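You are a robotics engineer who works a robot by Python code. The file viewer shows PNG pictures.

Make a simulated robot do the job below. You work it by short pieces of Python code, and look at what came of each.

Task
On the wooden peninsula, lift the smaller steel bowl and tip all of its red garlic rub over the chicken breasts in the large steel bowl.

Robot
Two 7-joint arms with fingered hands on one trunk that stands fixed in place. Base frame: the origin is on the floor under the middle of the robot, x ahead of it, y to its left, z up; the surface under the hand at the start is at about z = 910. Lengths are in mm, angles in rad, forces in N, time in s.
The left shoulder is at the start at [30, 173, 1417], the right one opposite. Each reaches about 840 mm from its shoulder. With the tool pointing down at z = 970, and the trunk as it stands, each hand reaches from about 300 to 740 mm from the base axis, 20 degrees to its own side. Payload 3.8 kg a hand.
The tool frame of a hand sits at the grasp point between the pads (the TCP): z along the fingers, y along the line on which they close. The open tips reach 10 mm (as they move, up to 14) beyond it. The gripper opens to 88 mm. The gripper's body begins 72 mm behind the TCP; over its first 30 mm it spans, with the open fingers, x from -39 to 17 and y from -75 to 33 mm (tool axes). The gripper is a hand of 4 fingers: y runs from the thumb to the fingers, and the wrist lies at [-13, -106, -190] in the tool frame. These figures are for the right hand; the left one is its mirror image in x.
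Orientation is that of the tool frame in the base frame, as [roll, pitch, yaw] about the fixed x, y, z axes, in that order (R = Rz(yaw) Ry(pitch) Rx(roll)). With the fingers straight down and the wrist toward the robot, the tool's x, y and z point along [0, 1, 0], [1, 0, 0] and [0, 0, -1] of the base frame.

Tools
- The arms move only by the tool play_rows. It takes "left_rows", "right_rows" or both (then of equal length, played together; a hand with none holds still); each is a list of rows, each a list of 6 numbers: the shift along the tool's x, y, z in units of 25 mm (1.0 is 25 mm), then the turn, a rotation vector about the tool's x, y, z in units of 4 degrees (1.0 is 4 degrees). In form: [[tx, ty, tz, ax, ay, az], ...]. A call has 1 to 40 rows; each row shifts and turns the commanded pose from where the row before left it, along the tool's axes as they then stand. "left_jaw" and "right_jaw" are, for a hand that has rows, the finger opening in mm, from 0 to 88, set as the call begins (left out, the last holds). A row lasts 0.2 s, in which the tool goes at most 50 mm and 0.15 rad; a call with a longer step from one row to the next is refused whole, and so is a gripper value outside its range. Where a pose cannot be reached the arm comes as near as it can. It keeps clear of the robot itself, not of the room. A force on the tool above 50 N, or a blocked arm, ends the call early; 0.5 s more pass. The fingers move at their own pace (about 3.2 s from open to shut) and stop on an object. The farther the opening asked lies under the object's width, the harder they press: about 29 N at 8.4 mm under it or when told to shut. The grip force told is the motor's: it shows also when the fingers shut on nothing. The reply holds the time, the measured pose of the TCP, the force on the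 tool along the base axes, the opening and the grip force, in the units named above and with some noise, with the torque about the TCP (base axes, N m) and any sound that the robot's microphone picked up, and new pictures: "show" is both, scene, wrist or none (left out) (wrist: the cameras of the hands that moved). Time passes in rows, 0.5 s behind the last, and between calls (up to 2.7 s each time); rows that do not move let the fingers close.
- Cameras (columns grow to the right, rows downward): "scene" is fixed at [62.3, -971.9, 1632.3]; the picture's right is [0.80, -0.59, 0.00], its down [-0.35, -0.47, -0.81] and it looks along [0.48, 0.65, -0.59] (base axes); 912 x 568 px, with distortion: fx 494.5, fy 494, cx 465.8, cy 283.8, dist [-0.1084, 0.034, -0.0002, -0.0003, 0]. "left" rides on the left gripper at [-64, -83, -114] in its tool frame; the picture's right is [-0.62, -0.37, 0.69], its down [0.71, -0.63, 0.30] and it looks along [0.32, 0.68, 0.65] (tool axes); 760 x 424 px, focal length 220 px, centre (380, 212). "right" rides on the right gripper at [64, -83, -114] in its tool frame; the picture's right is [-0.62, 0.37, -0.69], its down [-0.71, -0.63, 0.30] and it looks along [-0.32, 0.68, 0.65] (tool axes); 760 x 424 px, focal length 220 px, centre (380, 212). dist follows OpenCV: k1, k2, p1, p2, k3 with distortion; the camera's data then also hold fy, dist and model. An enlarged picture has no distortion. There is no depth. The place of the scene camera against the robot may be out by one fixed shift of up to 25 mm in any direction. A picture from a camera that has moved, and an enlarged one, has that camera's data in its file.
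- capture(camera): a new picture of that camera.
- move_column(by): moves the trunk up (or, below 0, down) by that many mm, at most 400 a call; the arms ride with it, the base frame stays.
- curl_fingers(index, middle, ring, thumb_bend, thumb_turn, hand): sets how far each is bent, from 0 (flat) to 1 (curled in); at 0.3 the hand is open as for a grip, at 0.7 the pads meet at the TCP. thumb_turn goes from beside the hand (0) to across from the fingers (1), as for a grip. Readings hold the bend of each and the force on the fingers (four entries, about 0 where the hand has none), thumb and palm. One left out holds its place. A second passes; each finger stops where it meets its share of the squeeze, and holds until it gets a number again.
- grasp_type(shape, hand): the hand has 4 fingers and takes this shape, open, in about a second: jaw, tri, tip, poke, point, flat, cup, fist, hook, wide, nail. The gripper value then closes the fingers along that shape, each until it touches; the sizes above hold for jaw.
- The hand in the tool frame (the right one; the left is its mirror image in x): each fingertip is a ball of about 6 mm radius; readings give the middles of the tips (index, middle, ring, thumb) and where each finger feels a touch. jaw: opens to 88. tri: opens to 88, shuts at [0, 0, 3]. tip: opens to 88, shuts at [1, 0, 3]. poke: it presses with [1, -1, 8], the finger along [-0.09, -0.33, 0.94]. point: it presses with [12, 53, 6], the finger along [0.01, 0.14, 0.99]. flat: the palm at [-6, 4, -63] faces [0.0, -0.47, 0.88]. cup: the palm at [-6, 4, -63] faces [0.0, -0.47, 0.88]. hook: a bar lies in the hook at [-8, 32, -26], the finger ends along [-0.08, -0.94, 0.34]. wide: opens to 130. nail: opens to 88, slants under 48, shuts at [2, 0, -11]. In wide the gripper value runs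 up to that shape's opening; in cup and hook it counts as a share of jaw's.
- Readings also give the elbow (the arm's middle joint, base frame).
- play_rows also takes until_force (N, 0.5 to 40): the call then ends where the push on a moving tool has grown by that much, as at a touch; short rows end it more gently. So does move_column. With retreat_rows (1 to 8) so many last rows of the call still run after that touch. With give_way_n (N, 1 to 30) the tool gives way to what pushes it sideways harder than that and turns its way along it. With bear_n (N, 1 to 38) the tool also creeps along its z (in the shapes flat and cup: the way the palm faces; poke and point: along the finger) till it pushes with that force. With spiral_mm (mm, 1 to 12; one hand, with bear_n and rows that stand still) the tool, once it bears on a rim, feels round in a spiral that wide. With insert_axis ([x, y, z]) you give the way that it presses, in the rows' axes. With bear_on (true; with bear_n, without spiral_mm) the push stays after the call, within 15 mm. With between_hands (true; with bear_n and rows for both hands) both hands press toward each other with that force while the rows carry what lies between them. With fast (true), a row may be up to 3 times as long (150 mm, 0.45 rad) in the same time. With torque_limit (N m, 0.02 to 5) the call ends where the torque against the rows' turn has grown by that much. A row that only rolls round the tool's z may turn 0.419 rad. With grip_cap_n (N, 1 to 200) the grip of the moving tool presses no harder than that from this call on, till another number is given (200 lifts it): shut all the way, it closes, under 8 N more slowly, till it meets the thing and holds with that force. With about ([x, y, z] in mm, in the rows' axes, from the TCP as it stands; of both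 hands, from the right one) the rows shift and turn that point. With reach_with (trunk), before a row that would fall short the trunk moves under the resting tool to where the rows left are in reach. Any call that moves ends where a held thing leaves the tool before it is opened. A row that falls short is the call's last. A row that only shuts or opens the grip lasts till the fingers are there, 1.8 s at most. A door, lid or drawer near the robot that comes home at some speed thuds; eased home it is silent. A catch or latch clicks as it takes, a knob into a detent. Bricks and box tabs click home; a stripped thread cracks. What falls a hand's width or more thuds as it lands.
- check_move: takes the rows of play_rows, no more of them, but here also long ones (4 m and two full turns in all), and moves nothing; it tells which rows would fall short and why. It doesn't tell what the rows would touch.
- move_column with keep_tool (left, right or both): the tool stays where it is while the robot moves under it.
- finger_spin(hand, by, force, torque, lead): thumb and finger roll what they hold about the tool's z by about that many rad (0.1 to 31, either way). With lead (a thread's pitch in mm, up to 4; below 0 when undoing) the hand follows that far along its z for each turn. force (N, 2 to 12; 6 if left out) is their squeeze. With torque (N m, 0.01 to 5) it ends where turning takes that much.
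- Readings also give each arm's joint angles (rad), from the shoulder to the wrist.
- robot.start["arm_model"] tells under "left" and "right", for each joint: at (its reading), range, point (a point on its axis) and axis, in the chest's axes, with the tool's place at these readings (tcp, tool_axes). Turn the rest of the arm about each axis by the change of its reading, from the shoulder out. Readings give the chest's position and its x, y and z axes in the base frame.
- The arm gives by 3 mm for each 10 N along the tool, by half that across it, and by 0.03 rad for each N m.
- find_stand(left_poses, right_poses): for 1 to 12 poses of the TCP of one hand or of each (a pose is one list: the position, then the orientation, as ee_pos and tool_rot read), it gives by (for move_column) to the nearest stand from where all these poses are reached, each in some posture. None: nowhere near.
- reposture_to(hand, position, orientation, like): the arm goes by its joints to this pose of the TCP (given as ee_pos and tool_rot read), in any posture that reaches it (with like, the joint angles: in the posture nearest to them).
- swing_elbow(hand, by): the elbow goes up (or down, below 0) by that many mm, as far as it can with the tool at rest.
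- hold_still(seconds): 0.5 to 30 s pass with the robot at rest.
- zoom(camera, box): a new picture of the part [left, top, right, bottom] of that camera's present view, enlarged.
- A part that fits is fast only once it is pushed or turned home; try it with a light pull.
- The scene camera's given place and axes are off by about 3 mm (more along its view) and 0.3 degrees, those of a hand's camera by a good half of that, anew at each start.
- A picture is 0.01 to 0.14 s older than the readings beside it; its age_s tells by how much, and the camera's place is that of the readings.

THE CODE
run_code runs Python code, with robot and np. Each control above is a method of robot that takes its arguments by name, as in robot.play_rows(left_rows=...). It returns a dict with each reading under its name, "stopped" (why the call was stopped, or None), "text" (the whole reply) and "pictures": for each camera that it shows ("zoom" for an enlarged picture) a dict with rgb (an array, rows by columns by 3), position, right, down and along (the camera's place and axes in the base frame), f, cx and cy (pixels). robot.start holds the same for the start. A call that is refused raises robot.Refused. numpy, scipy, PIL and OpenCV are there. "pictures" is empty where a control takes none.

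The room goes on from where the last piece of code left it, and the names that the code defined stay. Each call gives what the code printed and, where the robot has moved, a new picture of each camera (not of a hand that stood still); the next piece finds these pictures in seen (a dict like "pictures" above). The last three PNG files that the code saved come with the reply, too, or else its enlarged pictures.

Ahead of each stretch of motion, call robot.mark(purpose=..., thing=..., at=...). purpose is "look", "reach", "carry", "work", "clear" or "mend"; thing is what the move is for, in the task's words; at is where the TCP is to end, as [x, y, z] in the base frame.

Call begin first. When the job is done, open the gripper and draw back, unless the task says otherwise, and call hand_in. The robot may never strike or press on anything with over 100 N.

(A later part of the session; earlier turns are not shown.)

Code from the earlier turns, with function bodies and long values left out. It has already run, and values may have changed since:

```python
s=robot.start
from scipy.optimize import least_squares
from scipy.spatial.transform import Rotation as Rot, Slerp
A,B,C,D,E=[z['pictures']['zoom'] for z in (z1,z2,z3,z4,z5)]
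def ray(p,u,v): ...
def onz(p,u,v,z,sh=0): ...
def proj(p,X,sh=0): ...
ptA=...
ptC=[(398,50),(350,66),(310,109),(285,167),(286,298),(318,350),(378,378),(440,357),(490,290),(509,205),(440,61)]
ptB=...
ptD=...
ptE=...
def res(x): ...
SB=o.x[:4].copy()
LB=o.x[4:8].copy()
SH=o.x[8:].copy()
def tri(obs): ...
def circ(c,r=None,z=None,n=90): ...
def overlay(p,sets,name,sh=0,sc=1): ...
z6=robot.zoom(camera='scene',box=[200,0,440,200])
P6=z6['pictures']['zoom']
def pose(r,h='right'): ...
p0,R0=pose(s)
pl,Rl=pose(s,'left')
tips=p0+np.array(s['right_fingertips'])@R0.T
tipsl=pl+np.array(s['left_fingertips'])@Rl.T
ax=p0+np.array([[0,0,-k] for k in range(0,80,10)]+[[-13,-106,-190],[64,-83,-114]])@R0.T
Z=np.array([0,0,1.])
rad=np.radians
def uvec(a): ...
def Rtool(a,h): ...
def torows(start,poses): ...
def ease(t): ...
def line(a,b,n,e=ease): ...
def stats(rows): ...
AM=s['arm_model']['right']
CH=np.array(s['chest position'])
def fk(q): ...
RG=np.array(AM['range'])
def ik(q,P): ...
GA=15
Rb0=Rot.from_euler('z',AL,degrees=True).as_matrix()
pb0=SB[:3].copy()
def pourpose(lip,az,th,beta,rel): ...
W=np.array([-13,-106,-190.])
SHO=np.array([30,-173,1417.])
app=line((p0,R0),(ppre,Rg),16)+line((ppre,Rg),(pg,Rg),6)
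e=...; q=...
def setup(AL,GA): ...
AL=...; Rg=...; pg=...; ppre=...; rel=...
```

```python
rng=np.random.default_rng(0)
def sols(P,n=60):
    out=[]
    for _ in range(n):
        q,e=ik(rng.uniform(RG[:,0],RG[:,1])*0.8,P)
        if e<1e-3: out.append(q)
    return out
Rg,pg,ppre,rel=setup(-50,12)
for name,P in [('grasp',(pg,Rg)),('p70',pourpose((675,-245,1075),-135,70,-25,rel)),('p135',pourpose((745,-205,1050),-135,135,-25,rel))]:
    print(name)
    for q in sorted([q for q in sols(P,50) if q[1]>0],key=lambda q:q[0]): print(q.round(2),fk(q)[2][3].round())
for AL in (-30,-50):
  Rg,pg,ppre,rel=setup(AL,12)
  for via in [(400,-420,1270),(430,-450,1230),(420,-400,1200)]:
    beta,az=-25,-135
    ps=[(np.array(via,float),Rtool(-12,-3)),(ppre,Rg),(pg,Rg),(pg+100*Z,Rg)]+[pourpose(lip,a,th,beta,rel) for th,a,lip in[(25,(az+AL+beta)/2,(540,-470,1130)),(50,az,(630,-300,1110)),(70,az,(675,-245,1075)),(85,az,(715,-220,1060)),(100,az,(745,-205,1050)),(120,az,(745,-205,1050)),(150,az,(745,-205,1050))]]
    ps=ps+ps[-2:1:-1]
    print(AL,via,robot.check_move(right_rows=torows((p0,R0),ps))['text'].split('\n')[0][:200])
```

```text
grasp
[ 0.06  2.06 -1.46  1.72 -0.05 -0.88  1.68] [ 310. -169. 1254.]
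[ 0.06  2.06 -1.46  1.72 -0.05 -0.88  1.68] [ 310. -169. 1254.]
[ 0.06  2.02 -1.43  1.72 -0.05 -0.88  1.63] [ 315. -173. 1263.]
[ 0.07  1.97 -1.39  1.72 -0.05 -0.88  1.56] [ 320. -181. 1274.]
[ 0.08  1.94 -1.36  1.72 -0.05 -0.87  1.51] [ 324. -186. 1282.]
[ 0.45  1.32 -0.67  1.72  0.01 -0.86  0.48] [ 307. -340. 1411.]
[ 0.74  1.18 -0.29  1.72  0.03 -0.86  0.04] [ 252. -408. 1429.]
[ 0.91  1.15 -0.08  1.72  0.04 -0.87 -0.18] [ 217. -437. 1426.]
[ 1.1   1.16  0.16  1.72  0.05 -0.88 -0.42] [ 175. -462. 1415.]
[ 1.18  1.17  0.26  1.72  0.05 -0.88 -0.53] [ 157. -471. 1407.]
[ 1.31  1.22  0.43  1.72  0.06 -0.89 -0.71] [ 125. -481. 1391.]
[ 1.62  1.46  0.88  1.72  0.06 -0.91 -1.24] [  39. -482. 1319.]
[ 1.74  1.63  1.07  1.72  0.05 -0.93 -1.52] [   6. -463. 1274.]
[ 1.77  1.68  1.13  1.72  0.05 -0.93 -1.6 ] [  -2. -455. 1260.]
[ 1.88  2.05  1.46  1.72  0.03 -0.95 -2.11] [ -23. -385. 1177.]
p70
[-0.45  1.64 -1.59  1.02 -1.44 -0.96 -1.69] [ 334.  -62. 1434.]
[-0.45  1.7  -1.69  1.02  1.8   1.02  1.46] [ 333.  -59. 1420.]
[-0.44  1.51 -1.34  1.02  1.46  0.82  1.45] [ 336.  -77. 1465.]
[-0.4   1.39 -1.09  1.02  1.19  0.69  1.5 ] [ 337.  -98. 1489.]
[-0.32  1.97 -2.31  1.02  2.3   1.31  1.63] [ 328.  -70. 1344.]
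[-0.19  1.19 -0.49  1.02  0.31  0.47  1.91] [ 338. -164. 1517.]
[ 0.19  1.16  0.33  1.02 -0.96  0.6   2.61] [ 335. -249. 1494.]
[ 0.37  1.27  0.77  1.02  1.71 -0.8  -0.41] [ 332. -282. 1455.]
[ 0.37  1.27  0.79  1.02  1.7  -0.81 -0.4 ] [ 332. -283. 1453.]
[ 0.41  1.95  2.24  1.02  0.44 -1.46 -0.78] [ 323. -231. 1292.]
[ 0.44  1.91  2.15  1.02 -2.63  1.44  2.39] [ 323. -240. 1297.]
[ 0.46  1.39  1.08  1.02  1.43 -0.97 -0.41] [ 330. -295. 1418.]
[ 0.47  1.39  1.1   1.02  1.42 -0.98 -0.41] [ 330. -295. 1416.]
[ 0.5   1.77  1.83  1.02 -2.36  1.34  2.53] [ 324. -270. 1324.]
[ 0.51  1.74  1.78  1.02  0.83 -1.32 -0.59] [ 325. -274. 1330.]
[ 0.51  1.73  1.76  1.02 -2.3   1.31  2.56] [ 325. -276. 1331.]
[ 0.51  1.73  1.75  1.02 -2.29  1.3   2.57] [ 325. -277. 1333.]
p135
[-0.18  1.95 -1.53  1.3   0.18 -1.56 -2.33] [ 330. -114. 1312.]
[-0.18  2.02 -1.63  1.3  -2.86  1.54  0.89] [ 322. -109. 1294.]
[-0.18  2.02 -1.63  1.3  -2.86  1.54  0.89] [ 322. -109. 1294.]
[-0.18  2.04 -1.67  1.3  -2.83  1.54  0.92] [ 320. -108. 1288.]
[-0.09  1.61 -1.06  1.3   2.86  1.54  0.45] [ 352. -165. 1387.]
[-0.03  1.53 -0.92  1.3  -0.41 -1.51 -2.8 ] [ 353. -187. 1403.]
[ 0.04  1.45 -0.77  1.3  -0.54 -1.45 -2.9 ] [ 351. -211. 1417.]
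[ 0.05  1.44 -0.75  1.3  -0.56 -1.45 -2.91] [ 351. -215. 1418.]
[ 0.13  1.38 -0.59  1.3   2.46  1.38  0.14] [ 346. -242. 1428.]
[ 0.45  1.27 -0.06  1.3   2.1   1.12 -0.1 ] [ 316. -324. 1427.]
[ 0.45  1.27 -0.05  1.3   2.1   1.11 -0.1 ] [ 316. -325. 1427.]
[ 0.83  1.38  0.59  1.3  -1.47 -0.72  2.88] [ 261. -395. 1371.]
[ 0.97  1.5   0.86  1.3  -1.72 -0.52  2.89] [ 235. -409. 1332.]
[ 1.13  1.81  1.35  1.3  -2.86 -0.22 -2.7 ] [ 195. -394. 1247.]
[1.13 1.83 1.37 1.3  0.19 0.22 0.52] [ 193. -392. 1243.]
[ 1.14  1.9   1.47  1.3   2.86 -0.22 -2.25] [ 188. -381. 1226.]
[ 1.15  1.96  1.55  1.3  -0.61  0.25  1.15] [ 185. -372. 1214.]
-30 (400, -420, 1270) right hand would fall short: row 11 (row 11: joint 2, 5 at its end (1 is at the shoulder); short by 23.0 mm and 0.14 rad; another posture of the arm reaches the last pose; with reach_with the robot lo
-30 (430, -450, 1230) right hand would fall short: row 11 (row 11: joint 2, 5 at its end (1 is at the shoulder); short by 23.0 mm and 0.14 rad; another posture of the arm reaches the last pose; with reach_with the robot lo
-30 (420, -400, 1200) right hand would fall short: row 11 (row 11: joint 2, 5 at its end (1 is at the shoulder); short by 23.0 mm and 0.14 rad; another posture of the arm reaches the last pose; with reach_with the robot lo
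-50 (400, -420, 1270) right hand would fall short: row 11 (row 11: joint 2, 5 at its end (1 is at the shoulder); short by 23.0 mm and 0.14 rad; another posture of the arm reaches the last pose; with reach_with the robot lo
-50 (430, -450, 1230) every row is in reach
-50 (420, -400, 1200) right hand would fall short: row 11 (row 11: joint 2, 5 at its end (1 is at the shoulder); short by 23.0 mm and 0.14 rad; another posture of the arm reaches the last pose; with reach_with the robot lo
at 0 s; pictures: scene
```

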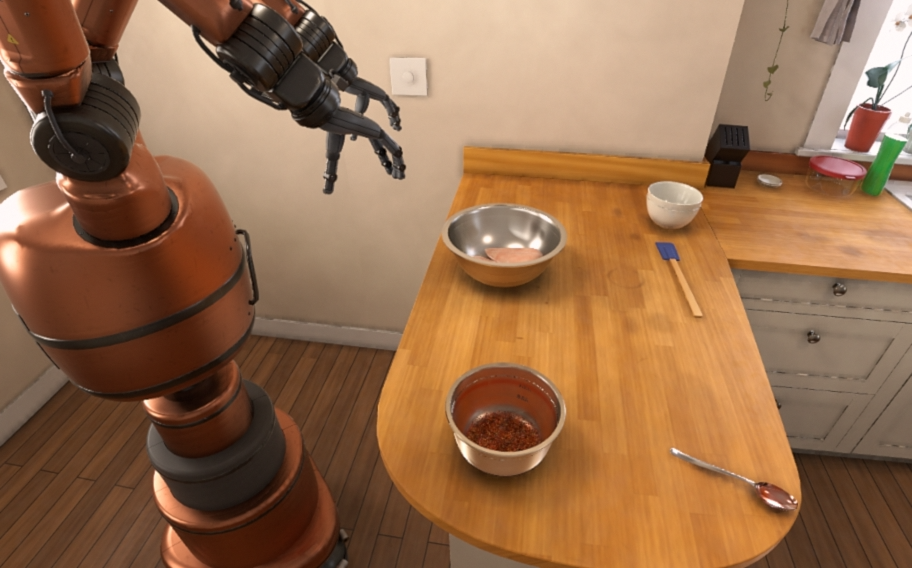

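```python
AL,GA=-50,12
Rg,pg,ppre,rel=setup(AL,GA)
def bez(pts,t):
    pts=[np.array(p,float) for p in pts]
    while len(pts)>1: pts=[a+(b-a)*t for a,b in zip(pts,pts[1:])]
    return pts[0]
N=16
app=[]
for t in np.arange(1,N+1)/N:
    v=bez([np.r_[p0,0,0],[430,-400,1265,-3,-1],[410,-520,1170,-45,-11],np.r_[ppre,AL,-GA]],ease(t))
    app.append((v[:3],Rtool(v[3],v[4])))
print(stats(torows((p0,R0),app)),ppre,pg)
for beta,az in [(-25,-135),(-40,-135),(-60,-130)]:
    ps=[(pg,Rg),(pg+100*Z,Rg)]+[pourpose(lip,a,th,beta,rel) for th,a,lip in[(25,(az+AL+beta)/2,(540,-470,1130)),(50,az,(630,-300,1110)),(70,az,(675,-245,1075)),(85,az,(715,-220,1060)),(100,az,(745,-205,1050)),(120,az,(745,-205,1050)),(135,az,(745,-205,1050)),(150,az,(745,-205,1060))]]
    ps=app+ps+ps[-2::-1]
    print(robot.check_move(right_rows=torows((p0,R0),ps))['text'].split('\n')[0][:200])
```

```text
(16, np.float64(32.6), np.float64(0.115)) [ 363.16846    -531.95837943 1052.29645942] [ 369.9177299  -540.00184609  967.29645942]
every row is in reach
right hand would fall short: row 25, 32, 35 (row 25: joint 2 at its end (1 is at the shoulder); short by 9.0 mm and 0.052 rad; another posture of the arm reaches the last pose; with reach_with the rob
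every row is in reach
at 0 s; pictures: scene
```

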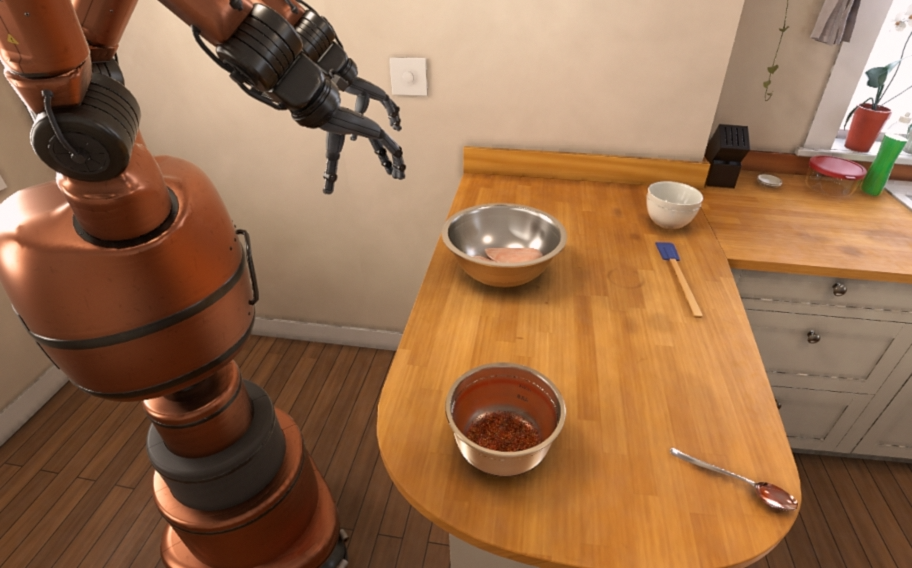

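```python
cur=(p0,R0)
def rshow(r):
    print('\n'.join(l for l in r['text'].split('\n') if not l.startswith('left') and not l.startswith('chest axes')))
def go(ps,**k):
    global cur,last
    rows=torows(cur,ps); last=robot.play_rows(right_rows=rows,**k)
    cur=ps[-1] if not last['stopped'] else pose(last)
    rshow(last); m=pose(last); print('err',(m[0]-ps[-1][0]).round(1),np.degrees(Rot.from_matrix(m[1]@ps[-1][1].T).as_rotvec()).round(1))
    return last
robot.mark(purpose='reach',thing='smaller steel bowl',at=[float(x) for x in pg])
go(app,right_jaw=36)
z=robot.zoom(camera='scene',box=[360,280,590,480]);F=z['pictures']['zoom']
overlay(F,[(circ(SB),'lime')],'a.png',SH,1.4)
G=robot.capture(camera='right')['pictures']['right']
overlay(G,[(circ(SB),'lime'),(circ(SB,82.5),'cyan')],'b.png',0,1.8)
```

```text
time: 5.2
right_ee_pos: [364.3, -532.6, 1053.0]
right_tool_rot: [2.935, -0.001, 0.702]
right_ft_force: [1.0, -0.8, 0.5]
right_wrist_torque: [0.02, 0.0, 0.02]
right_finger_gap: 33.7
right_gripper_force: 0.0
right_shape: jaw
right_bend: [0.53, 0.54, 0.53, 0.55, 1.0]
right_finger forces: [0.0, 0.0, 0.1, 0.0, 0.1, 0.0]
right_fingertips: [[5.2, 23.9, 4.3], [-8.6, 23.2, 3.0], [-23.0, 24.9, 0.0], [-1.2, -24.3, 3.1]]
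right_joint angles: [1.59, 1.138, 0.827, 1.979, 0.213, -0.963, -1.096]
right_elbow: [50.7, -500.8, 1419.1]
right joints allow a turn about the tool's z of: [5.585, -3.84]
trunk travel left (down, up): [-424.0, 166.0]
chest position: [-0.3, 0.6, 1416.9]
err [ 1.1 -0.6  0.7] [0.2 0.1 0.2]
at 5 s; pictures: scene, right, a.png, b.png
```

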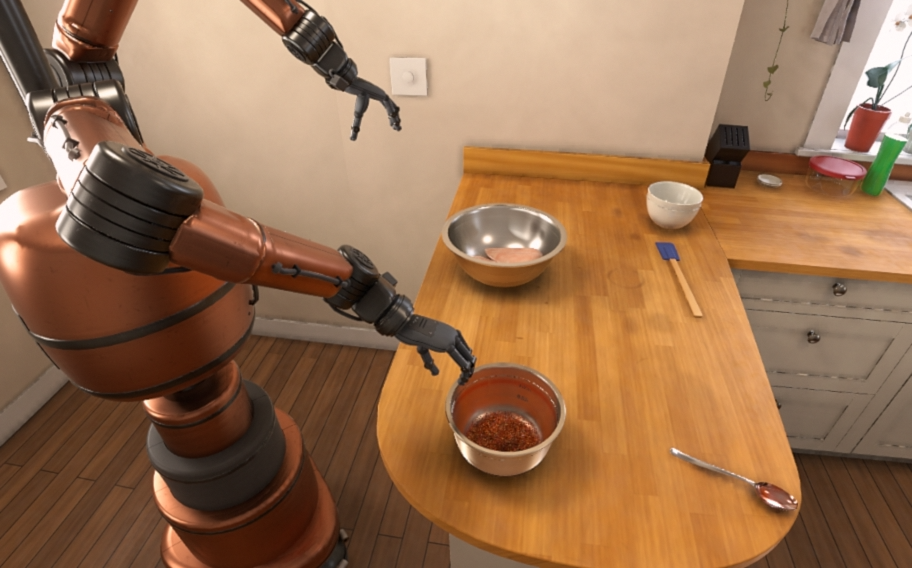

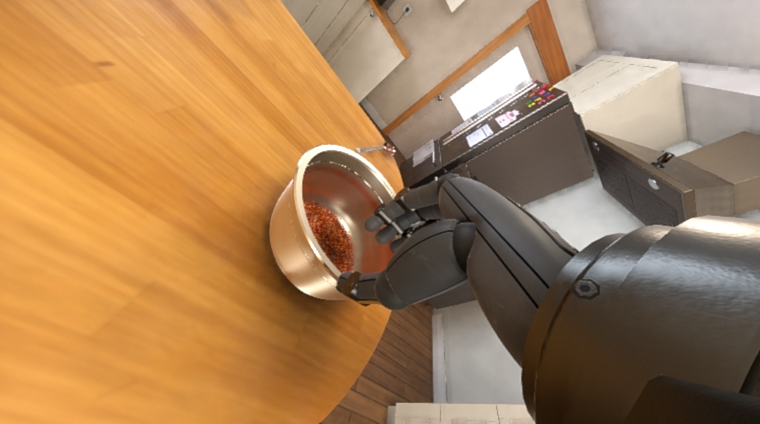

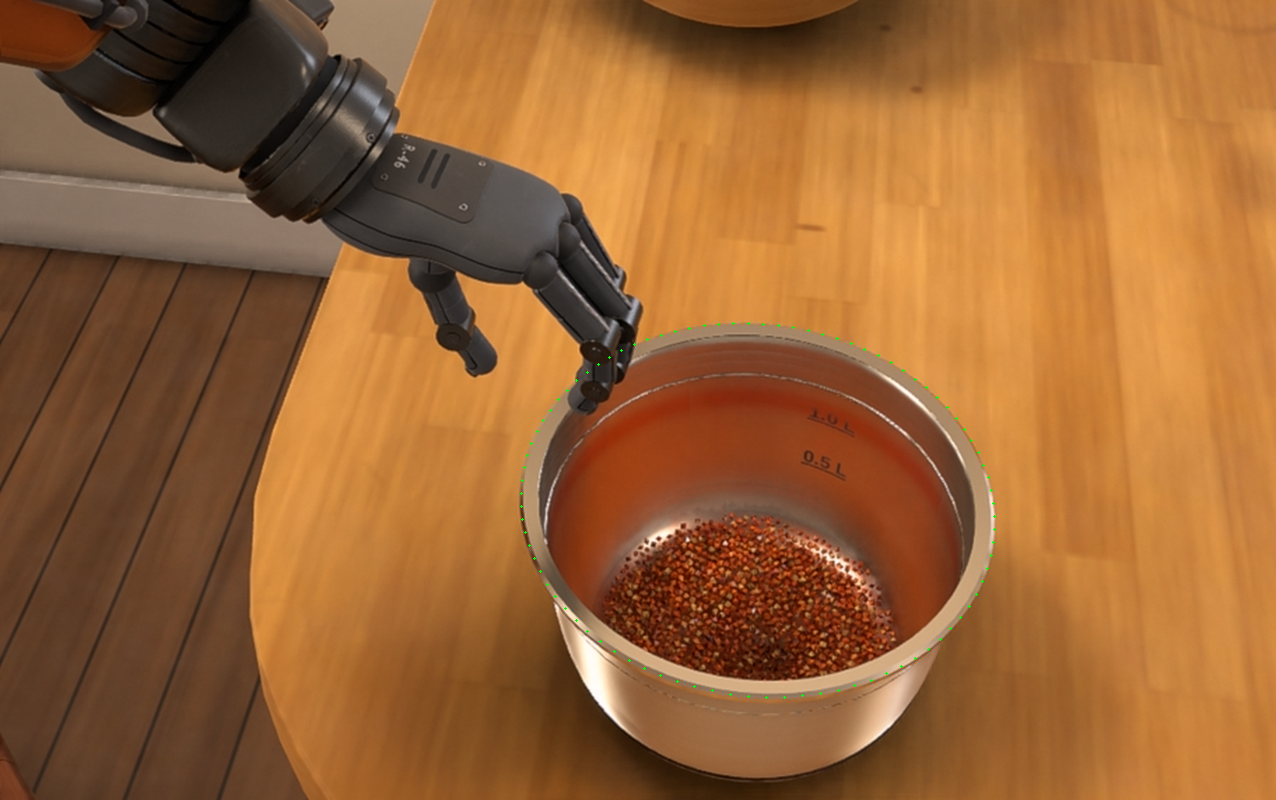

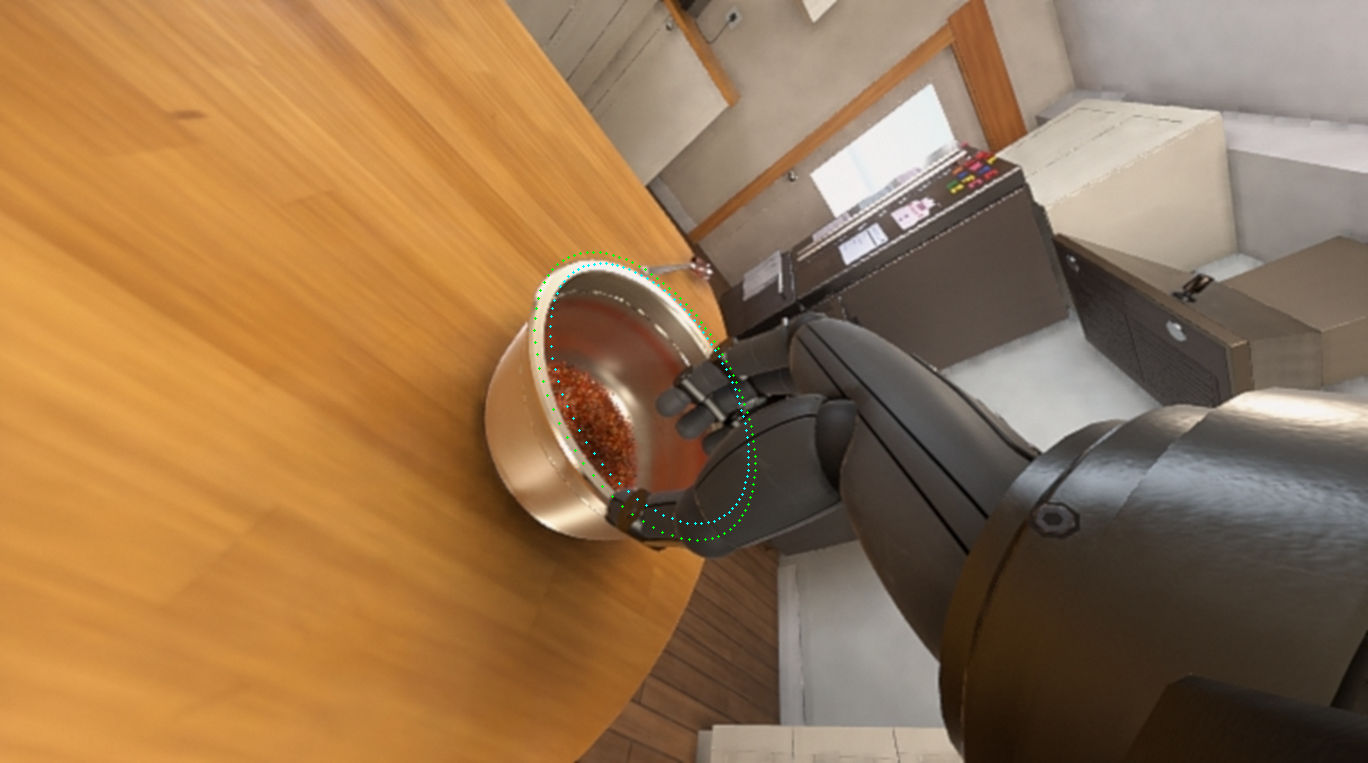

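```python
H=robot.zoom(camera='right',box=[260,135,440,315])['pictures']['zoom']
overlay(H,[],'a.png',0,2)
```

```text
at 5 s; pictures: a.png
```

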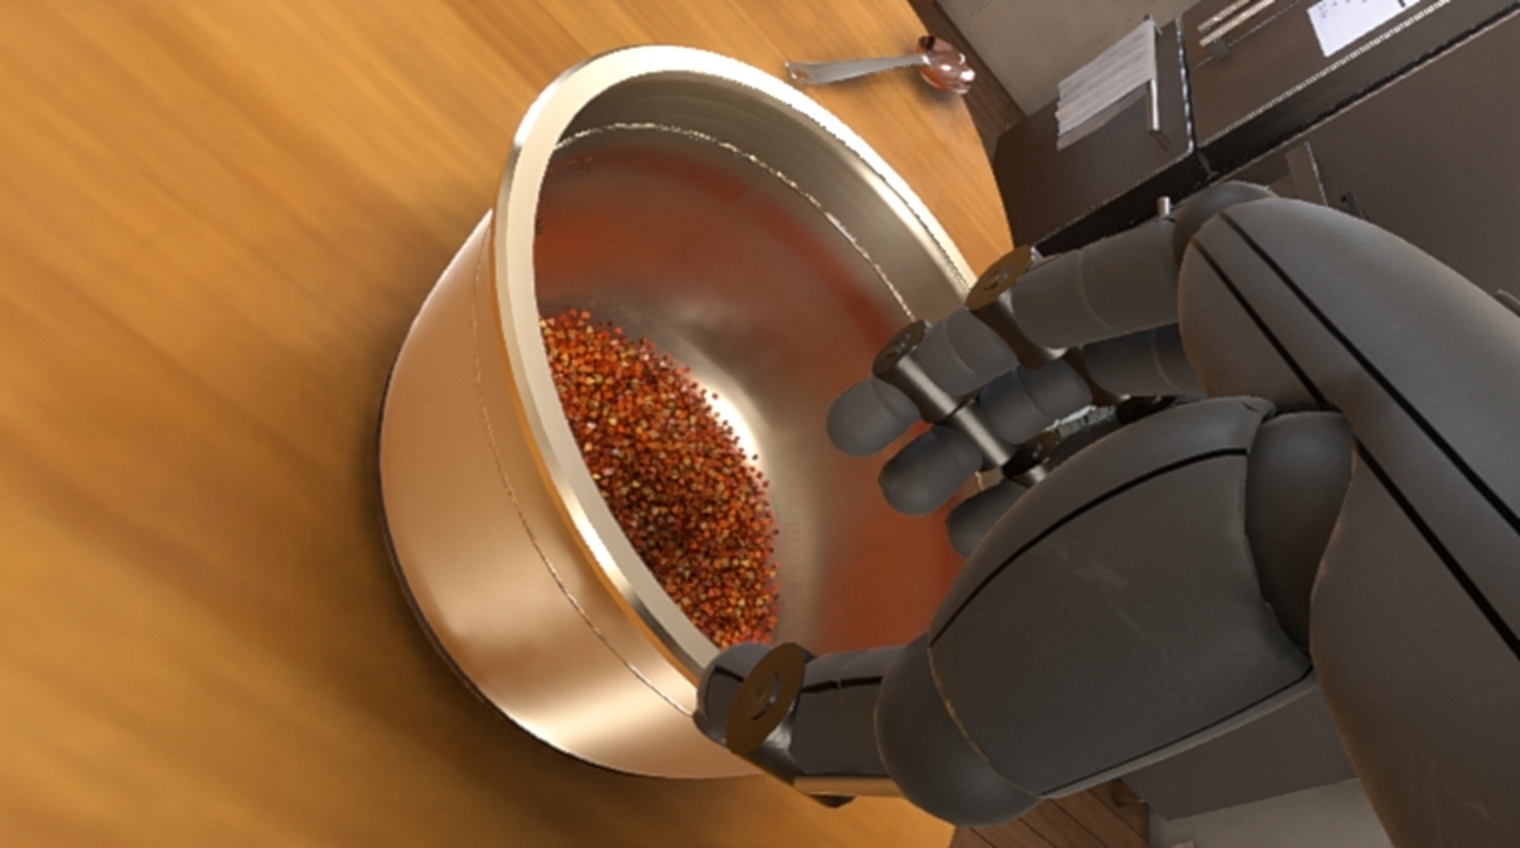

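```python
ptH=[(u/2,v/2) for u,v in [(970,268),(900,180),(800,92),(720,55),(660,45),(590,60),(535,102),(505,175),(495,260),(510,365),(550,480),(615,600),(680,672)]]
ptHi=[(u/2,v/2) for u,v in [(680,71),(600,93),(555,148),(535,250),(548,365),(595,480),(655,577),(715,645)]]
def res2(x):
    sh=x[8:11]; r=[]
    for p,pts,c,s_,w in [(A,ptA,x[:4],sh,1),(C,ptC,x[:4],0,.7),(H,ptH,x[:4],0,1.5),(H,ptHi,np.r_[x[:3],x[11]],0,2),(B,ptB,x[4:8],sh,.4),(D,ptD,x[4:8],0,.4),(E,ptE,x[4:8],0,.5)]:
        for u,v in pts: r.append(w*(np.linalg.norm(onz(p,u,v,c[2],s_)[:2]-c[:2])-c[3]))
    return r+list(sh/15)
o=least_squares(res2,np.r_[SB,LB,SH,82]); print(o.x.round(1),np.abs(o.fun).max())
SB=o.x[:4].copy();LB=o.x[4:8].copy();SH=o.x[8:11].copy();RI=o.x[11]
sets=[(circ(SB),'lime'),(circ(SB,RI),'lime'),(circ(SB,RI-2,SB[2]-19),'cyan'),(circ(SB,78,SB[2]-55),'magenta'),(circ(SB,73,935),'yellow'),(circ(SB,55,910),'blue')]
overlay(H,sets,'a.png',0,1.8);overlay(A,sets,'b.png',SH,1.4)
```

```text
[ 412.4 -608.6 1013.5   92.5  741.6 -212.6 1025.6  147.6    1.7   -5.6
  -21.8   84.7] 2.5904341022130053
at 5 s; pictures: a.png, b.png
```

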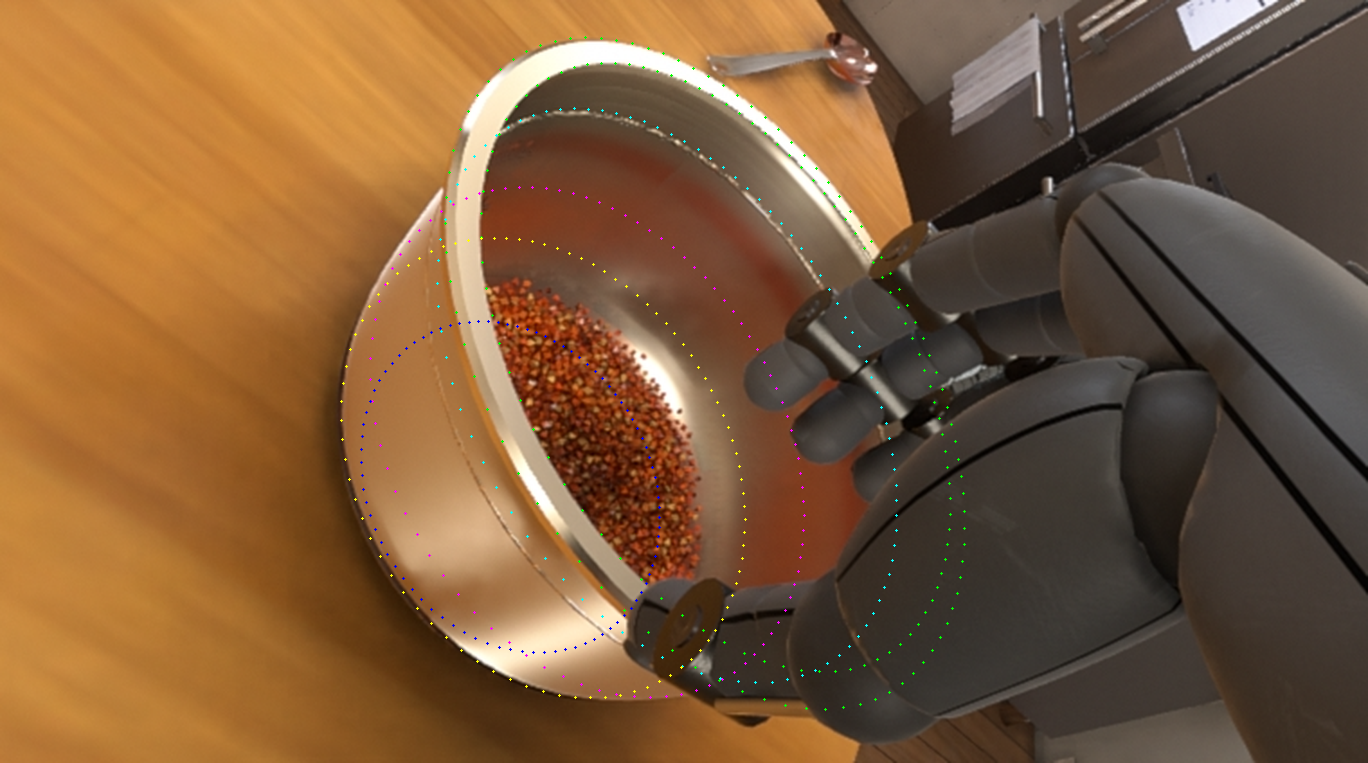

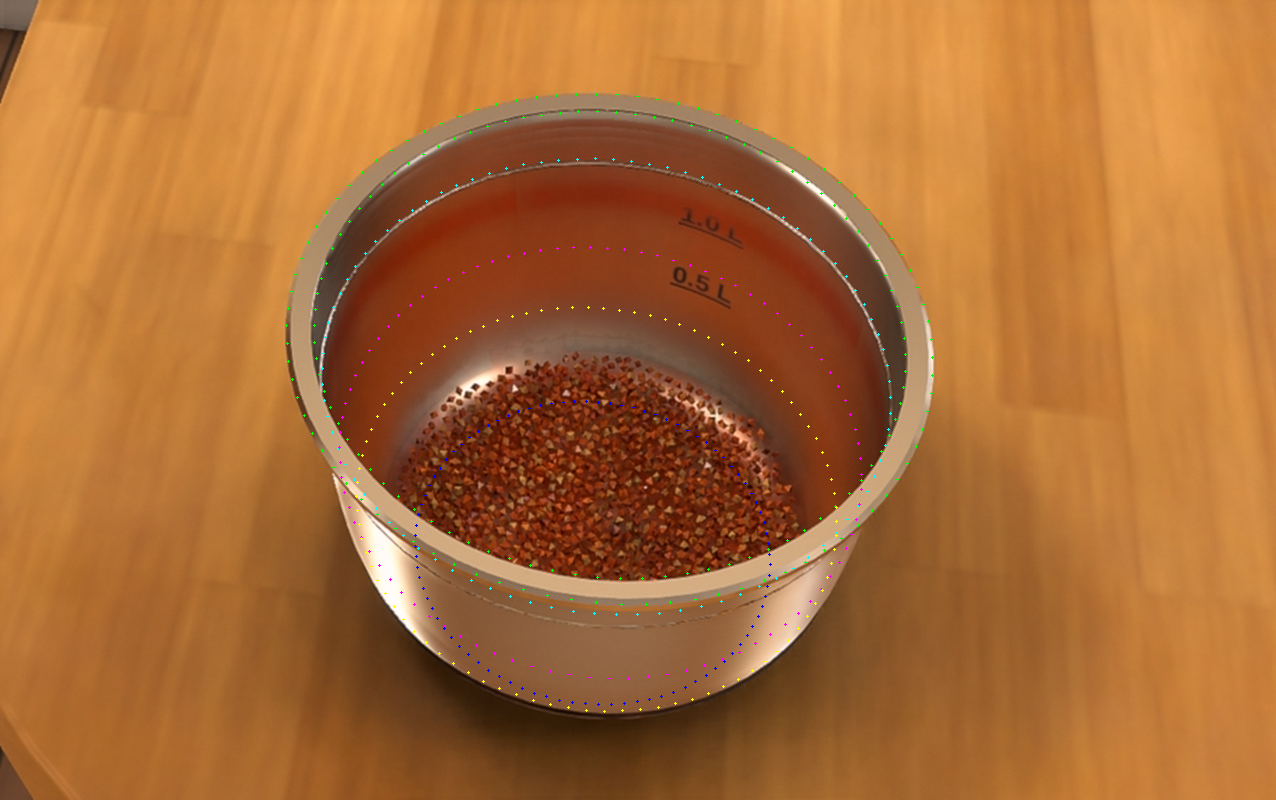

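```python
u=uvec(AL)
def gpos(depth): return np.r_[SB[:2],SB[2]-depth]-(85.3-0.115*depth)*u+7*Rg[:,0]
robot.mark(purpose='reach',thing='smaller steel bowl',at=[float(x) for x in gpos(56)])
ps=[(bez([cur[0],gpos(-5),gpos(48)],ease(t)),Rg) for t in np.arange(1,9)/8]
go(ps)
I=robot.zoom(camera='right',box=[290,110,520,320])['pictures']['zoom'];overlay(I,[(circ(SB),'lime')],'a.png',0,1.8)
F=robot.zoom(camera='scene',box=[390,340,530,460])['pictures']['zoom'];overlay(F,[(circ(SB),'lime')],'b.png',SH,1.3)
```

```text
time: 7.3
right_ee_pos: [365.8, -542.5, 965.8]
right_tool_rot: [2.935, -0.001, 0.702]
right_ft_force: [-0.6, -0.1, 0.0]
right_wrist_torque: [0.01, 0.0, -0.03]
right_finger_gap: 33.7
right_gripper_force: 0.1
right_shape: jaw
right_bend: [0.53, 0.54, 0.53, 0.55, 1.0]
right_finger forces: [0.1, 0.0, 0.0, 0.0, 0.0, 0.1]
right_fingertips: [[5.2, 23.9, 4.3], [-8.6, 23.2, 3.0], [-23.0, 24.9, 0.0], [-1.2, -24.3, 3.1]]
right_joint angles: [1.55, 1.367, 0.742, 1.723, 0.049, -0.894, -1.068]
right_elbow: [59.3, -487.1, 1344.2]
right joints allow a turn about the tool's z of: [5.585, -3.491]
trunk travel left (down, up): [-424.0, 166.0]
chest position: [-0.8, -1.1, 1417.6]
err [-0.7  0.4  0.3] [0.2 0.1 0.2]
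at 7 s; pictures: scene, right, a.png, b.png
```

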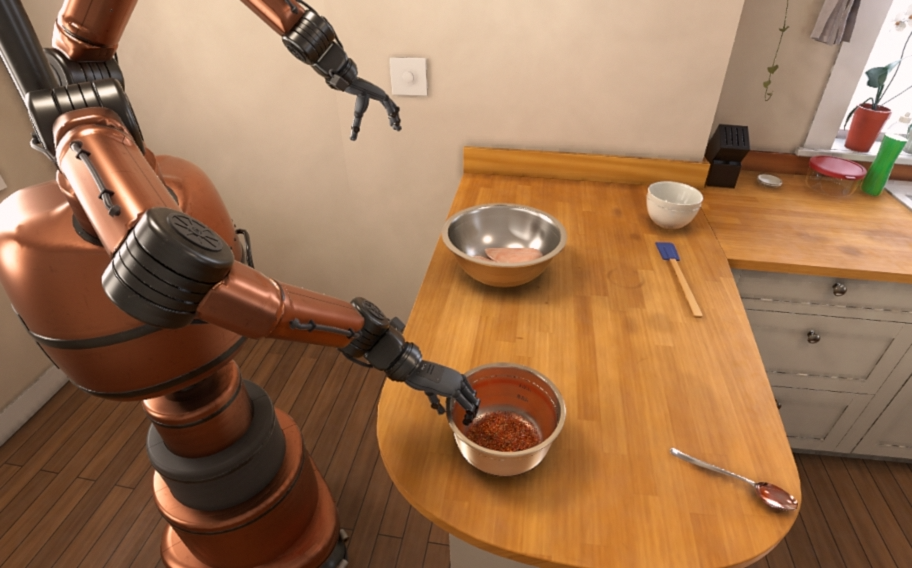

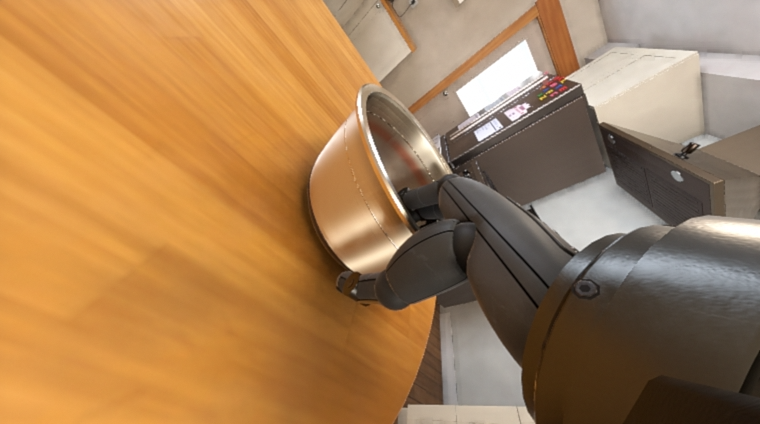

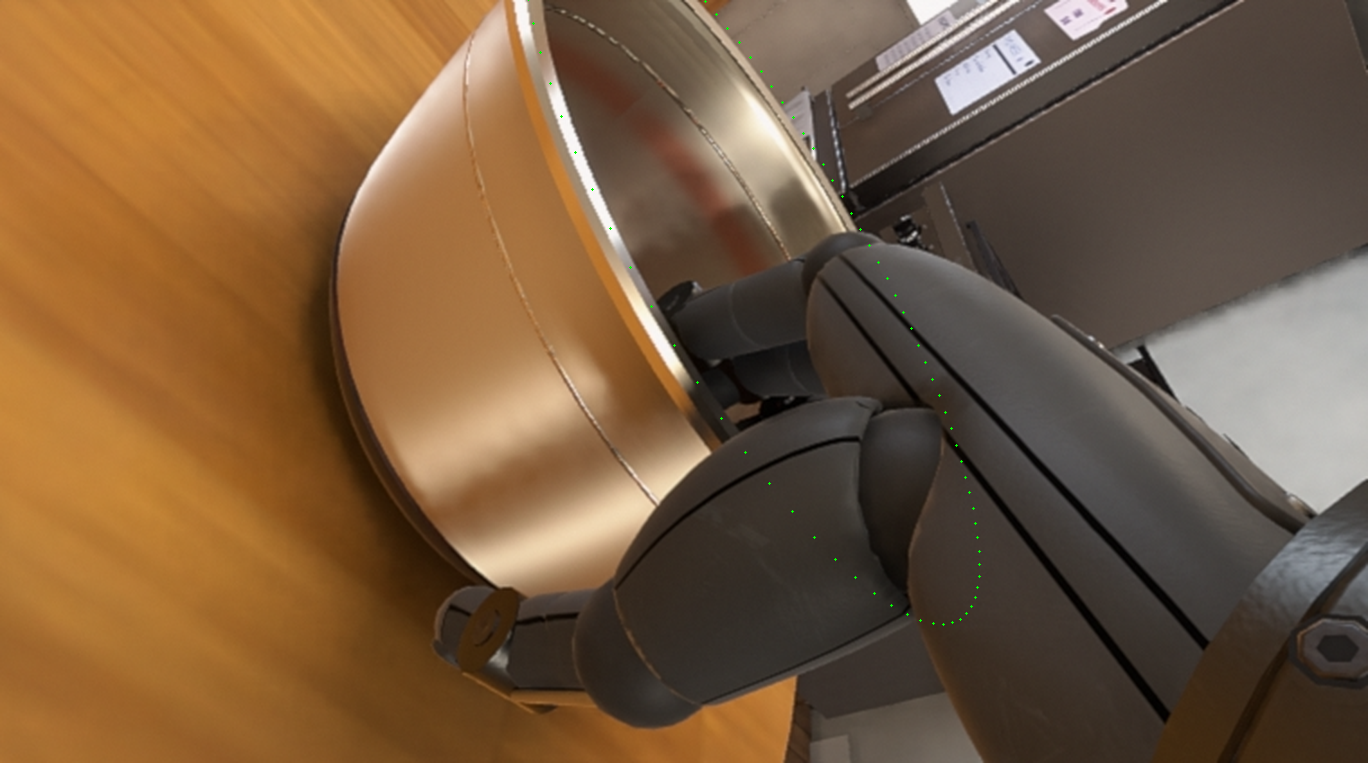

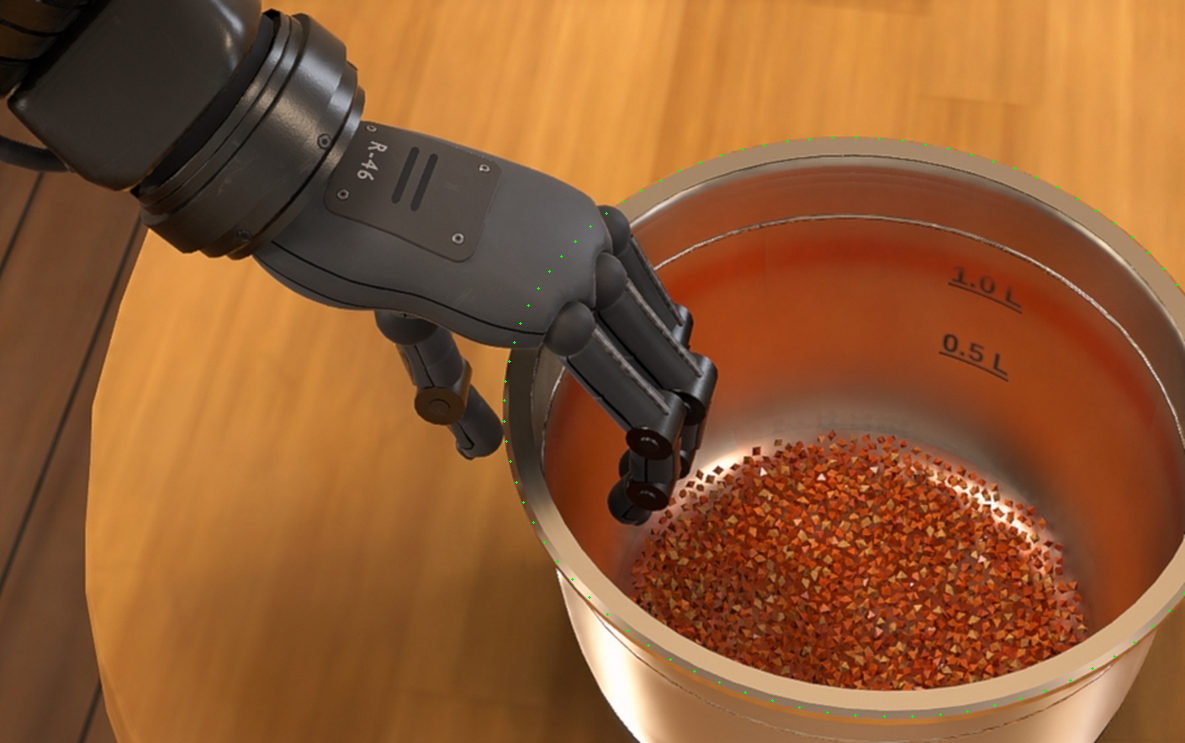

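```python
ps=[(gpos(48+1.5*k),Rg) for k in range(1,11)]
go(ps,until_force=2.0,right_jaw=22)
I=robot.zoom(camera='right',box=[290,70,520,320])['pictures']['zoom'];overlay(I,[(circ(SB),'lime')],'a.png',0,1.8)
F=robot.zoom(camera='scene',box=[390,340,570,480])['pictures']['zoom'];overlay(F,[(circ(SB),'lime')],'b.png',SH,1.3)
```

```text
time: 9.7
right_ee_pos: [367.1, -545.4, 951.3]
right_tool_rot: [2.935, -0.001, 0.702]
right_ft_force: [0.4, -0.3, 0.5]
right_wrist_torque: [0.0, -0.01, 0.0]
right_finger_gap: 20.9
right_gripper_force: 0.1
right_shape: jaw
right_bend: [0.6, 0.6, 0.6, 0.61, 1.0]
right_finger forces: [0.1, 0.0, 0.1, 0.0, 0.0, 0.0]
right_fingertips: [[5.2, 16.3, 3.8], [-8.5, 16.6, 3.2], [-22.9, 16.6, 0.4], [0.2, -18.6, 2.5]]
right_joint angles: [1.536, 1.401, 0.728, 1.669, 0.026, -0.874, -1.056]
right_elbow: [61.6, -485.1, 1331.9]
right joints allow a turn about the tool's z of: [5.585, -3.491]
trunk travel left (down, up): [-424.0, 166.0]
chest position: [-0.6, -1.1, 1417.6]
err [-0.5 -1.1  0.8] [0.2 0.1 0.2]
at 10 s; pictures: scene, right, a.png, b.png
```

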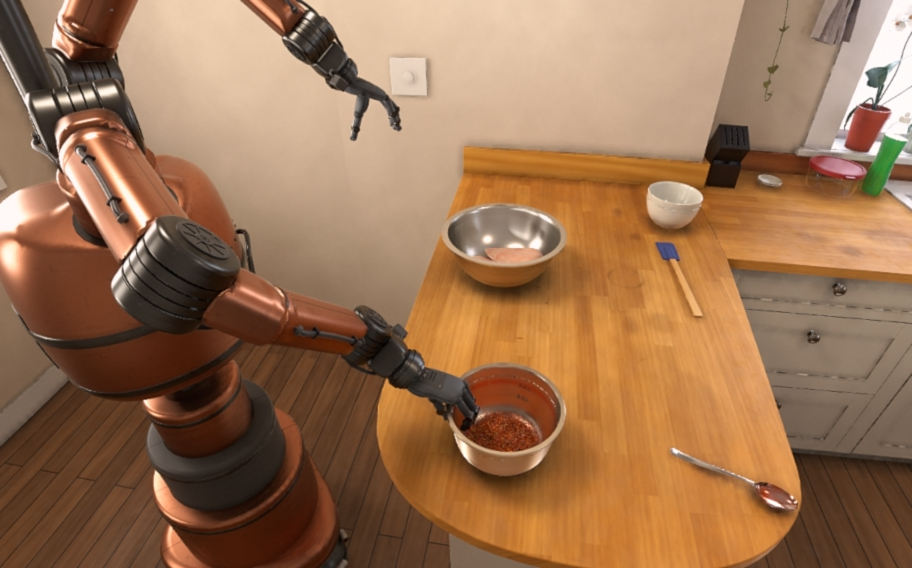

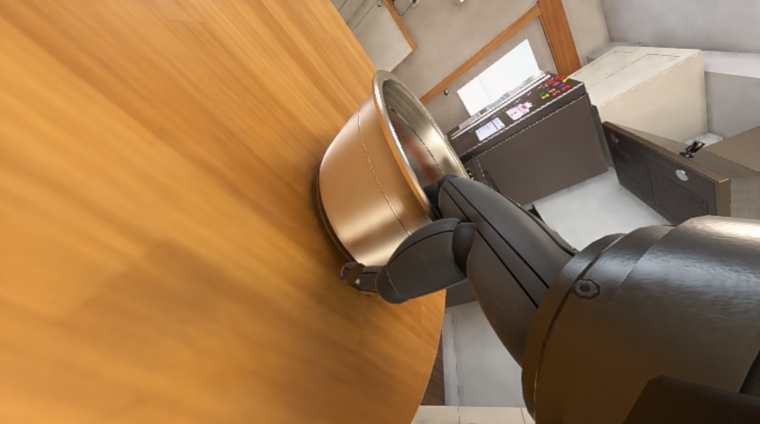

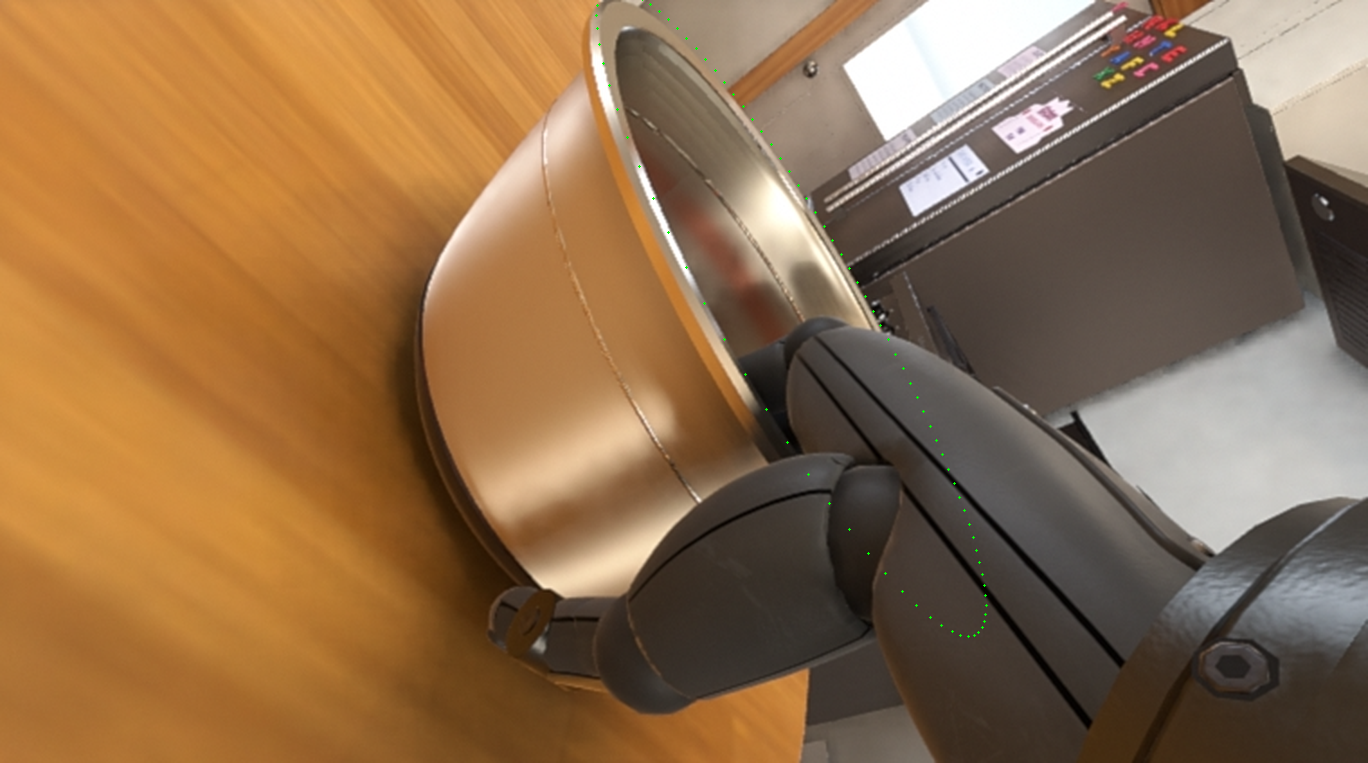

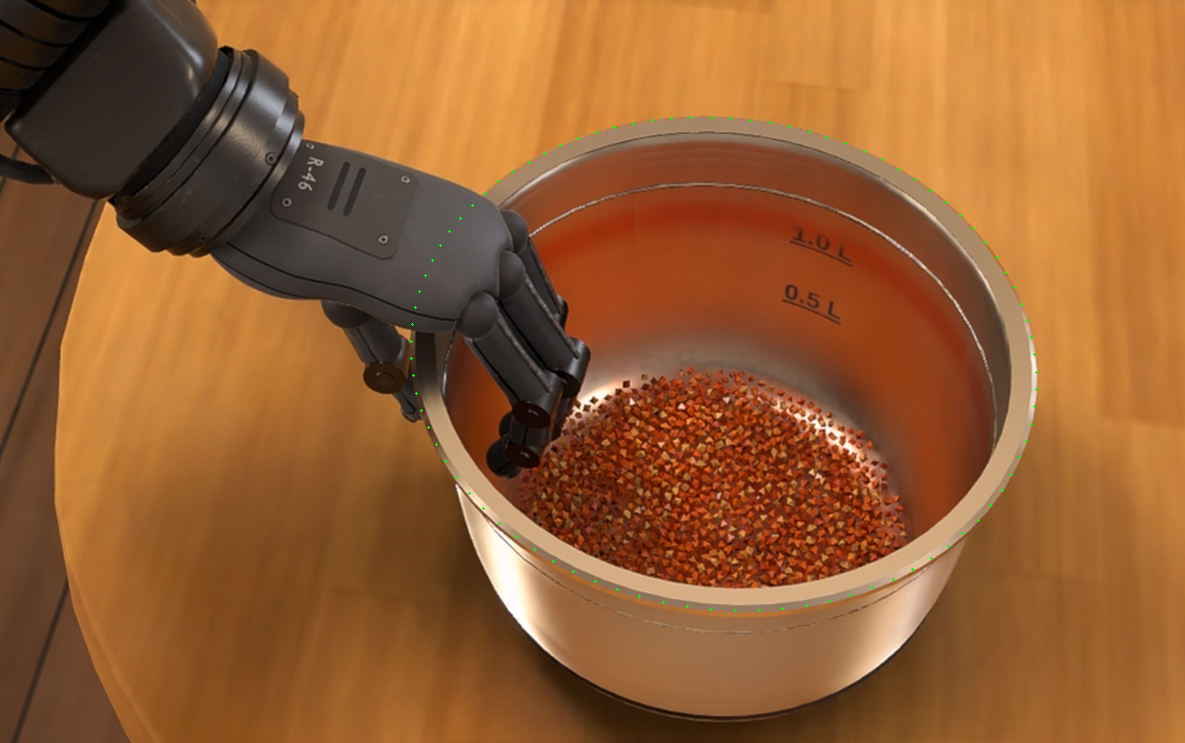

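```python
go([cur],right_jaw=0)
grasp=cur; graspm=pose(last)
I=robot.zoom(camera='right',box=[290,60,520,320])['pictures']['zoom'];overlay(I,[(circ(SB),'lime')],'a.png',0,1.8)
F=robot.zoom(camera='scene',box=[390,340,570,480])['pictures']['zoom'];overlay(F,[(circ(SB),'lime')],'b.png',SH,1.3)
```

```text
time: 11.6
right_ee_pos: [367.7, -544.4, 952.0]
right_tool_rot: [2.935, 0.0, 0.703]
right_ft_force: [0.4, 0.5, 0.1]
right_mean force: [0.37, -0.36, 0.31]
right_wrist_torque: [-0.04, 0.01, 0.04]
right_finger_gap: 0.6
right_gripper_force: 29.1
right_shape: jaw
right_bend: [0.7, 0.7, 0.69, 0.73, 1.0]
right_finger forces: [14.1, 8.2, 2.5, 0.0, 24.5, 0.1]
right_fingertips: [[5.3, 7.3, 3.4], [-8.6, 5.3, 3.1], [-23.3, 9.3, -0.5], [0.3, -2.4, 1.6]]
right_touch: [[5.3, 4.4, 2.6], [-7.6, 2.2, 3.2], [-23.5, 4.2, -1.5], [1.6, 1.3, 2.4]]
right_joint angles: [1.538, 1.4, 0.728, 1.674, 0.024, -0.876, -1.056]
right_elbow: [66.3, -486.5, 1335.7]
right joints allow a turn about the tool's z of: [5.585, -3.491]
trunk travel left (down, up): [-424.0, 166.0]
chest position: [-0.4, -1.3, 1417.6]
err [ 0.1 -0.1  1.5] [0.1 0.1 0.3]
at 12 s; pictures: scene, right, a.png, b.png
```

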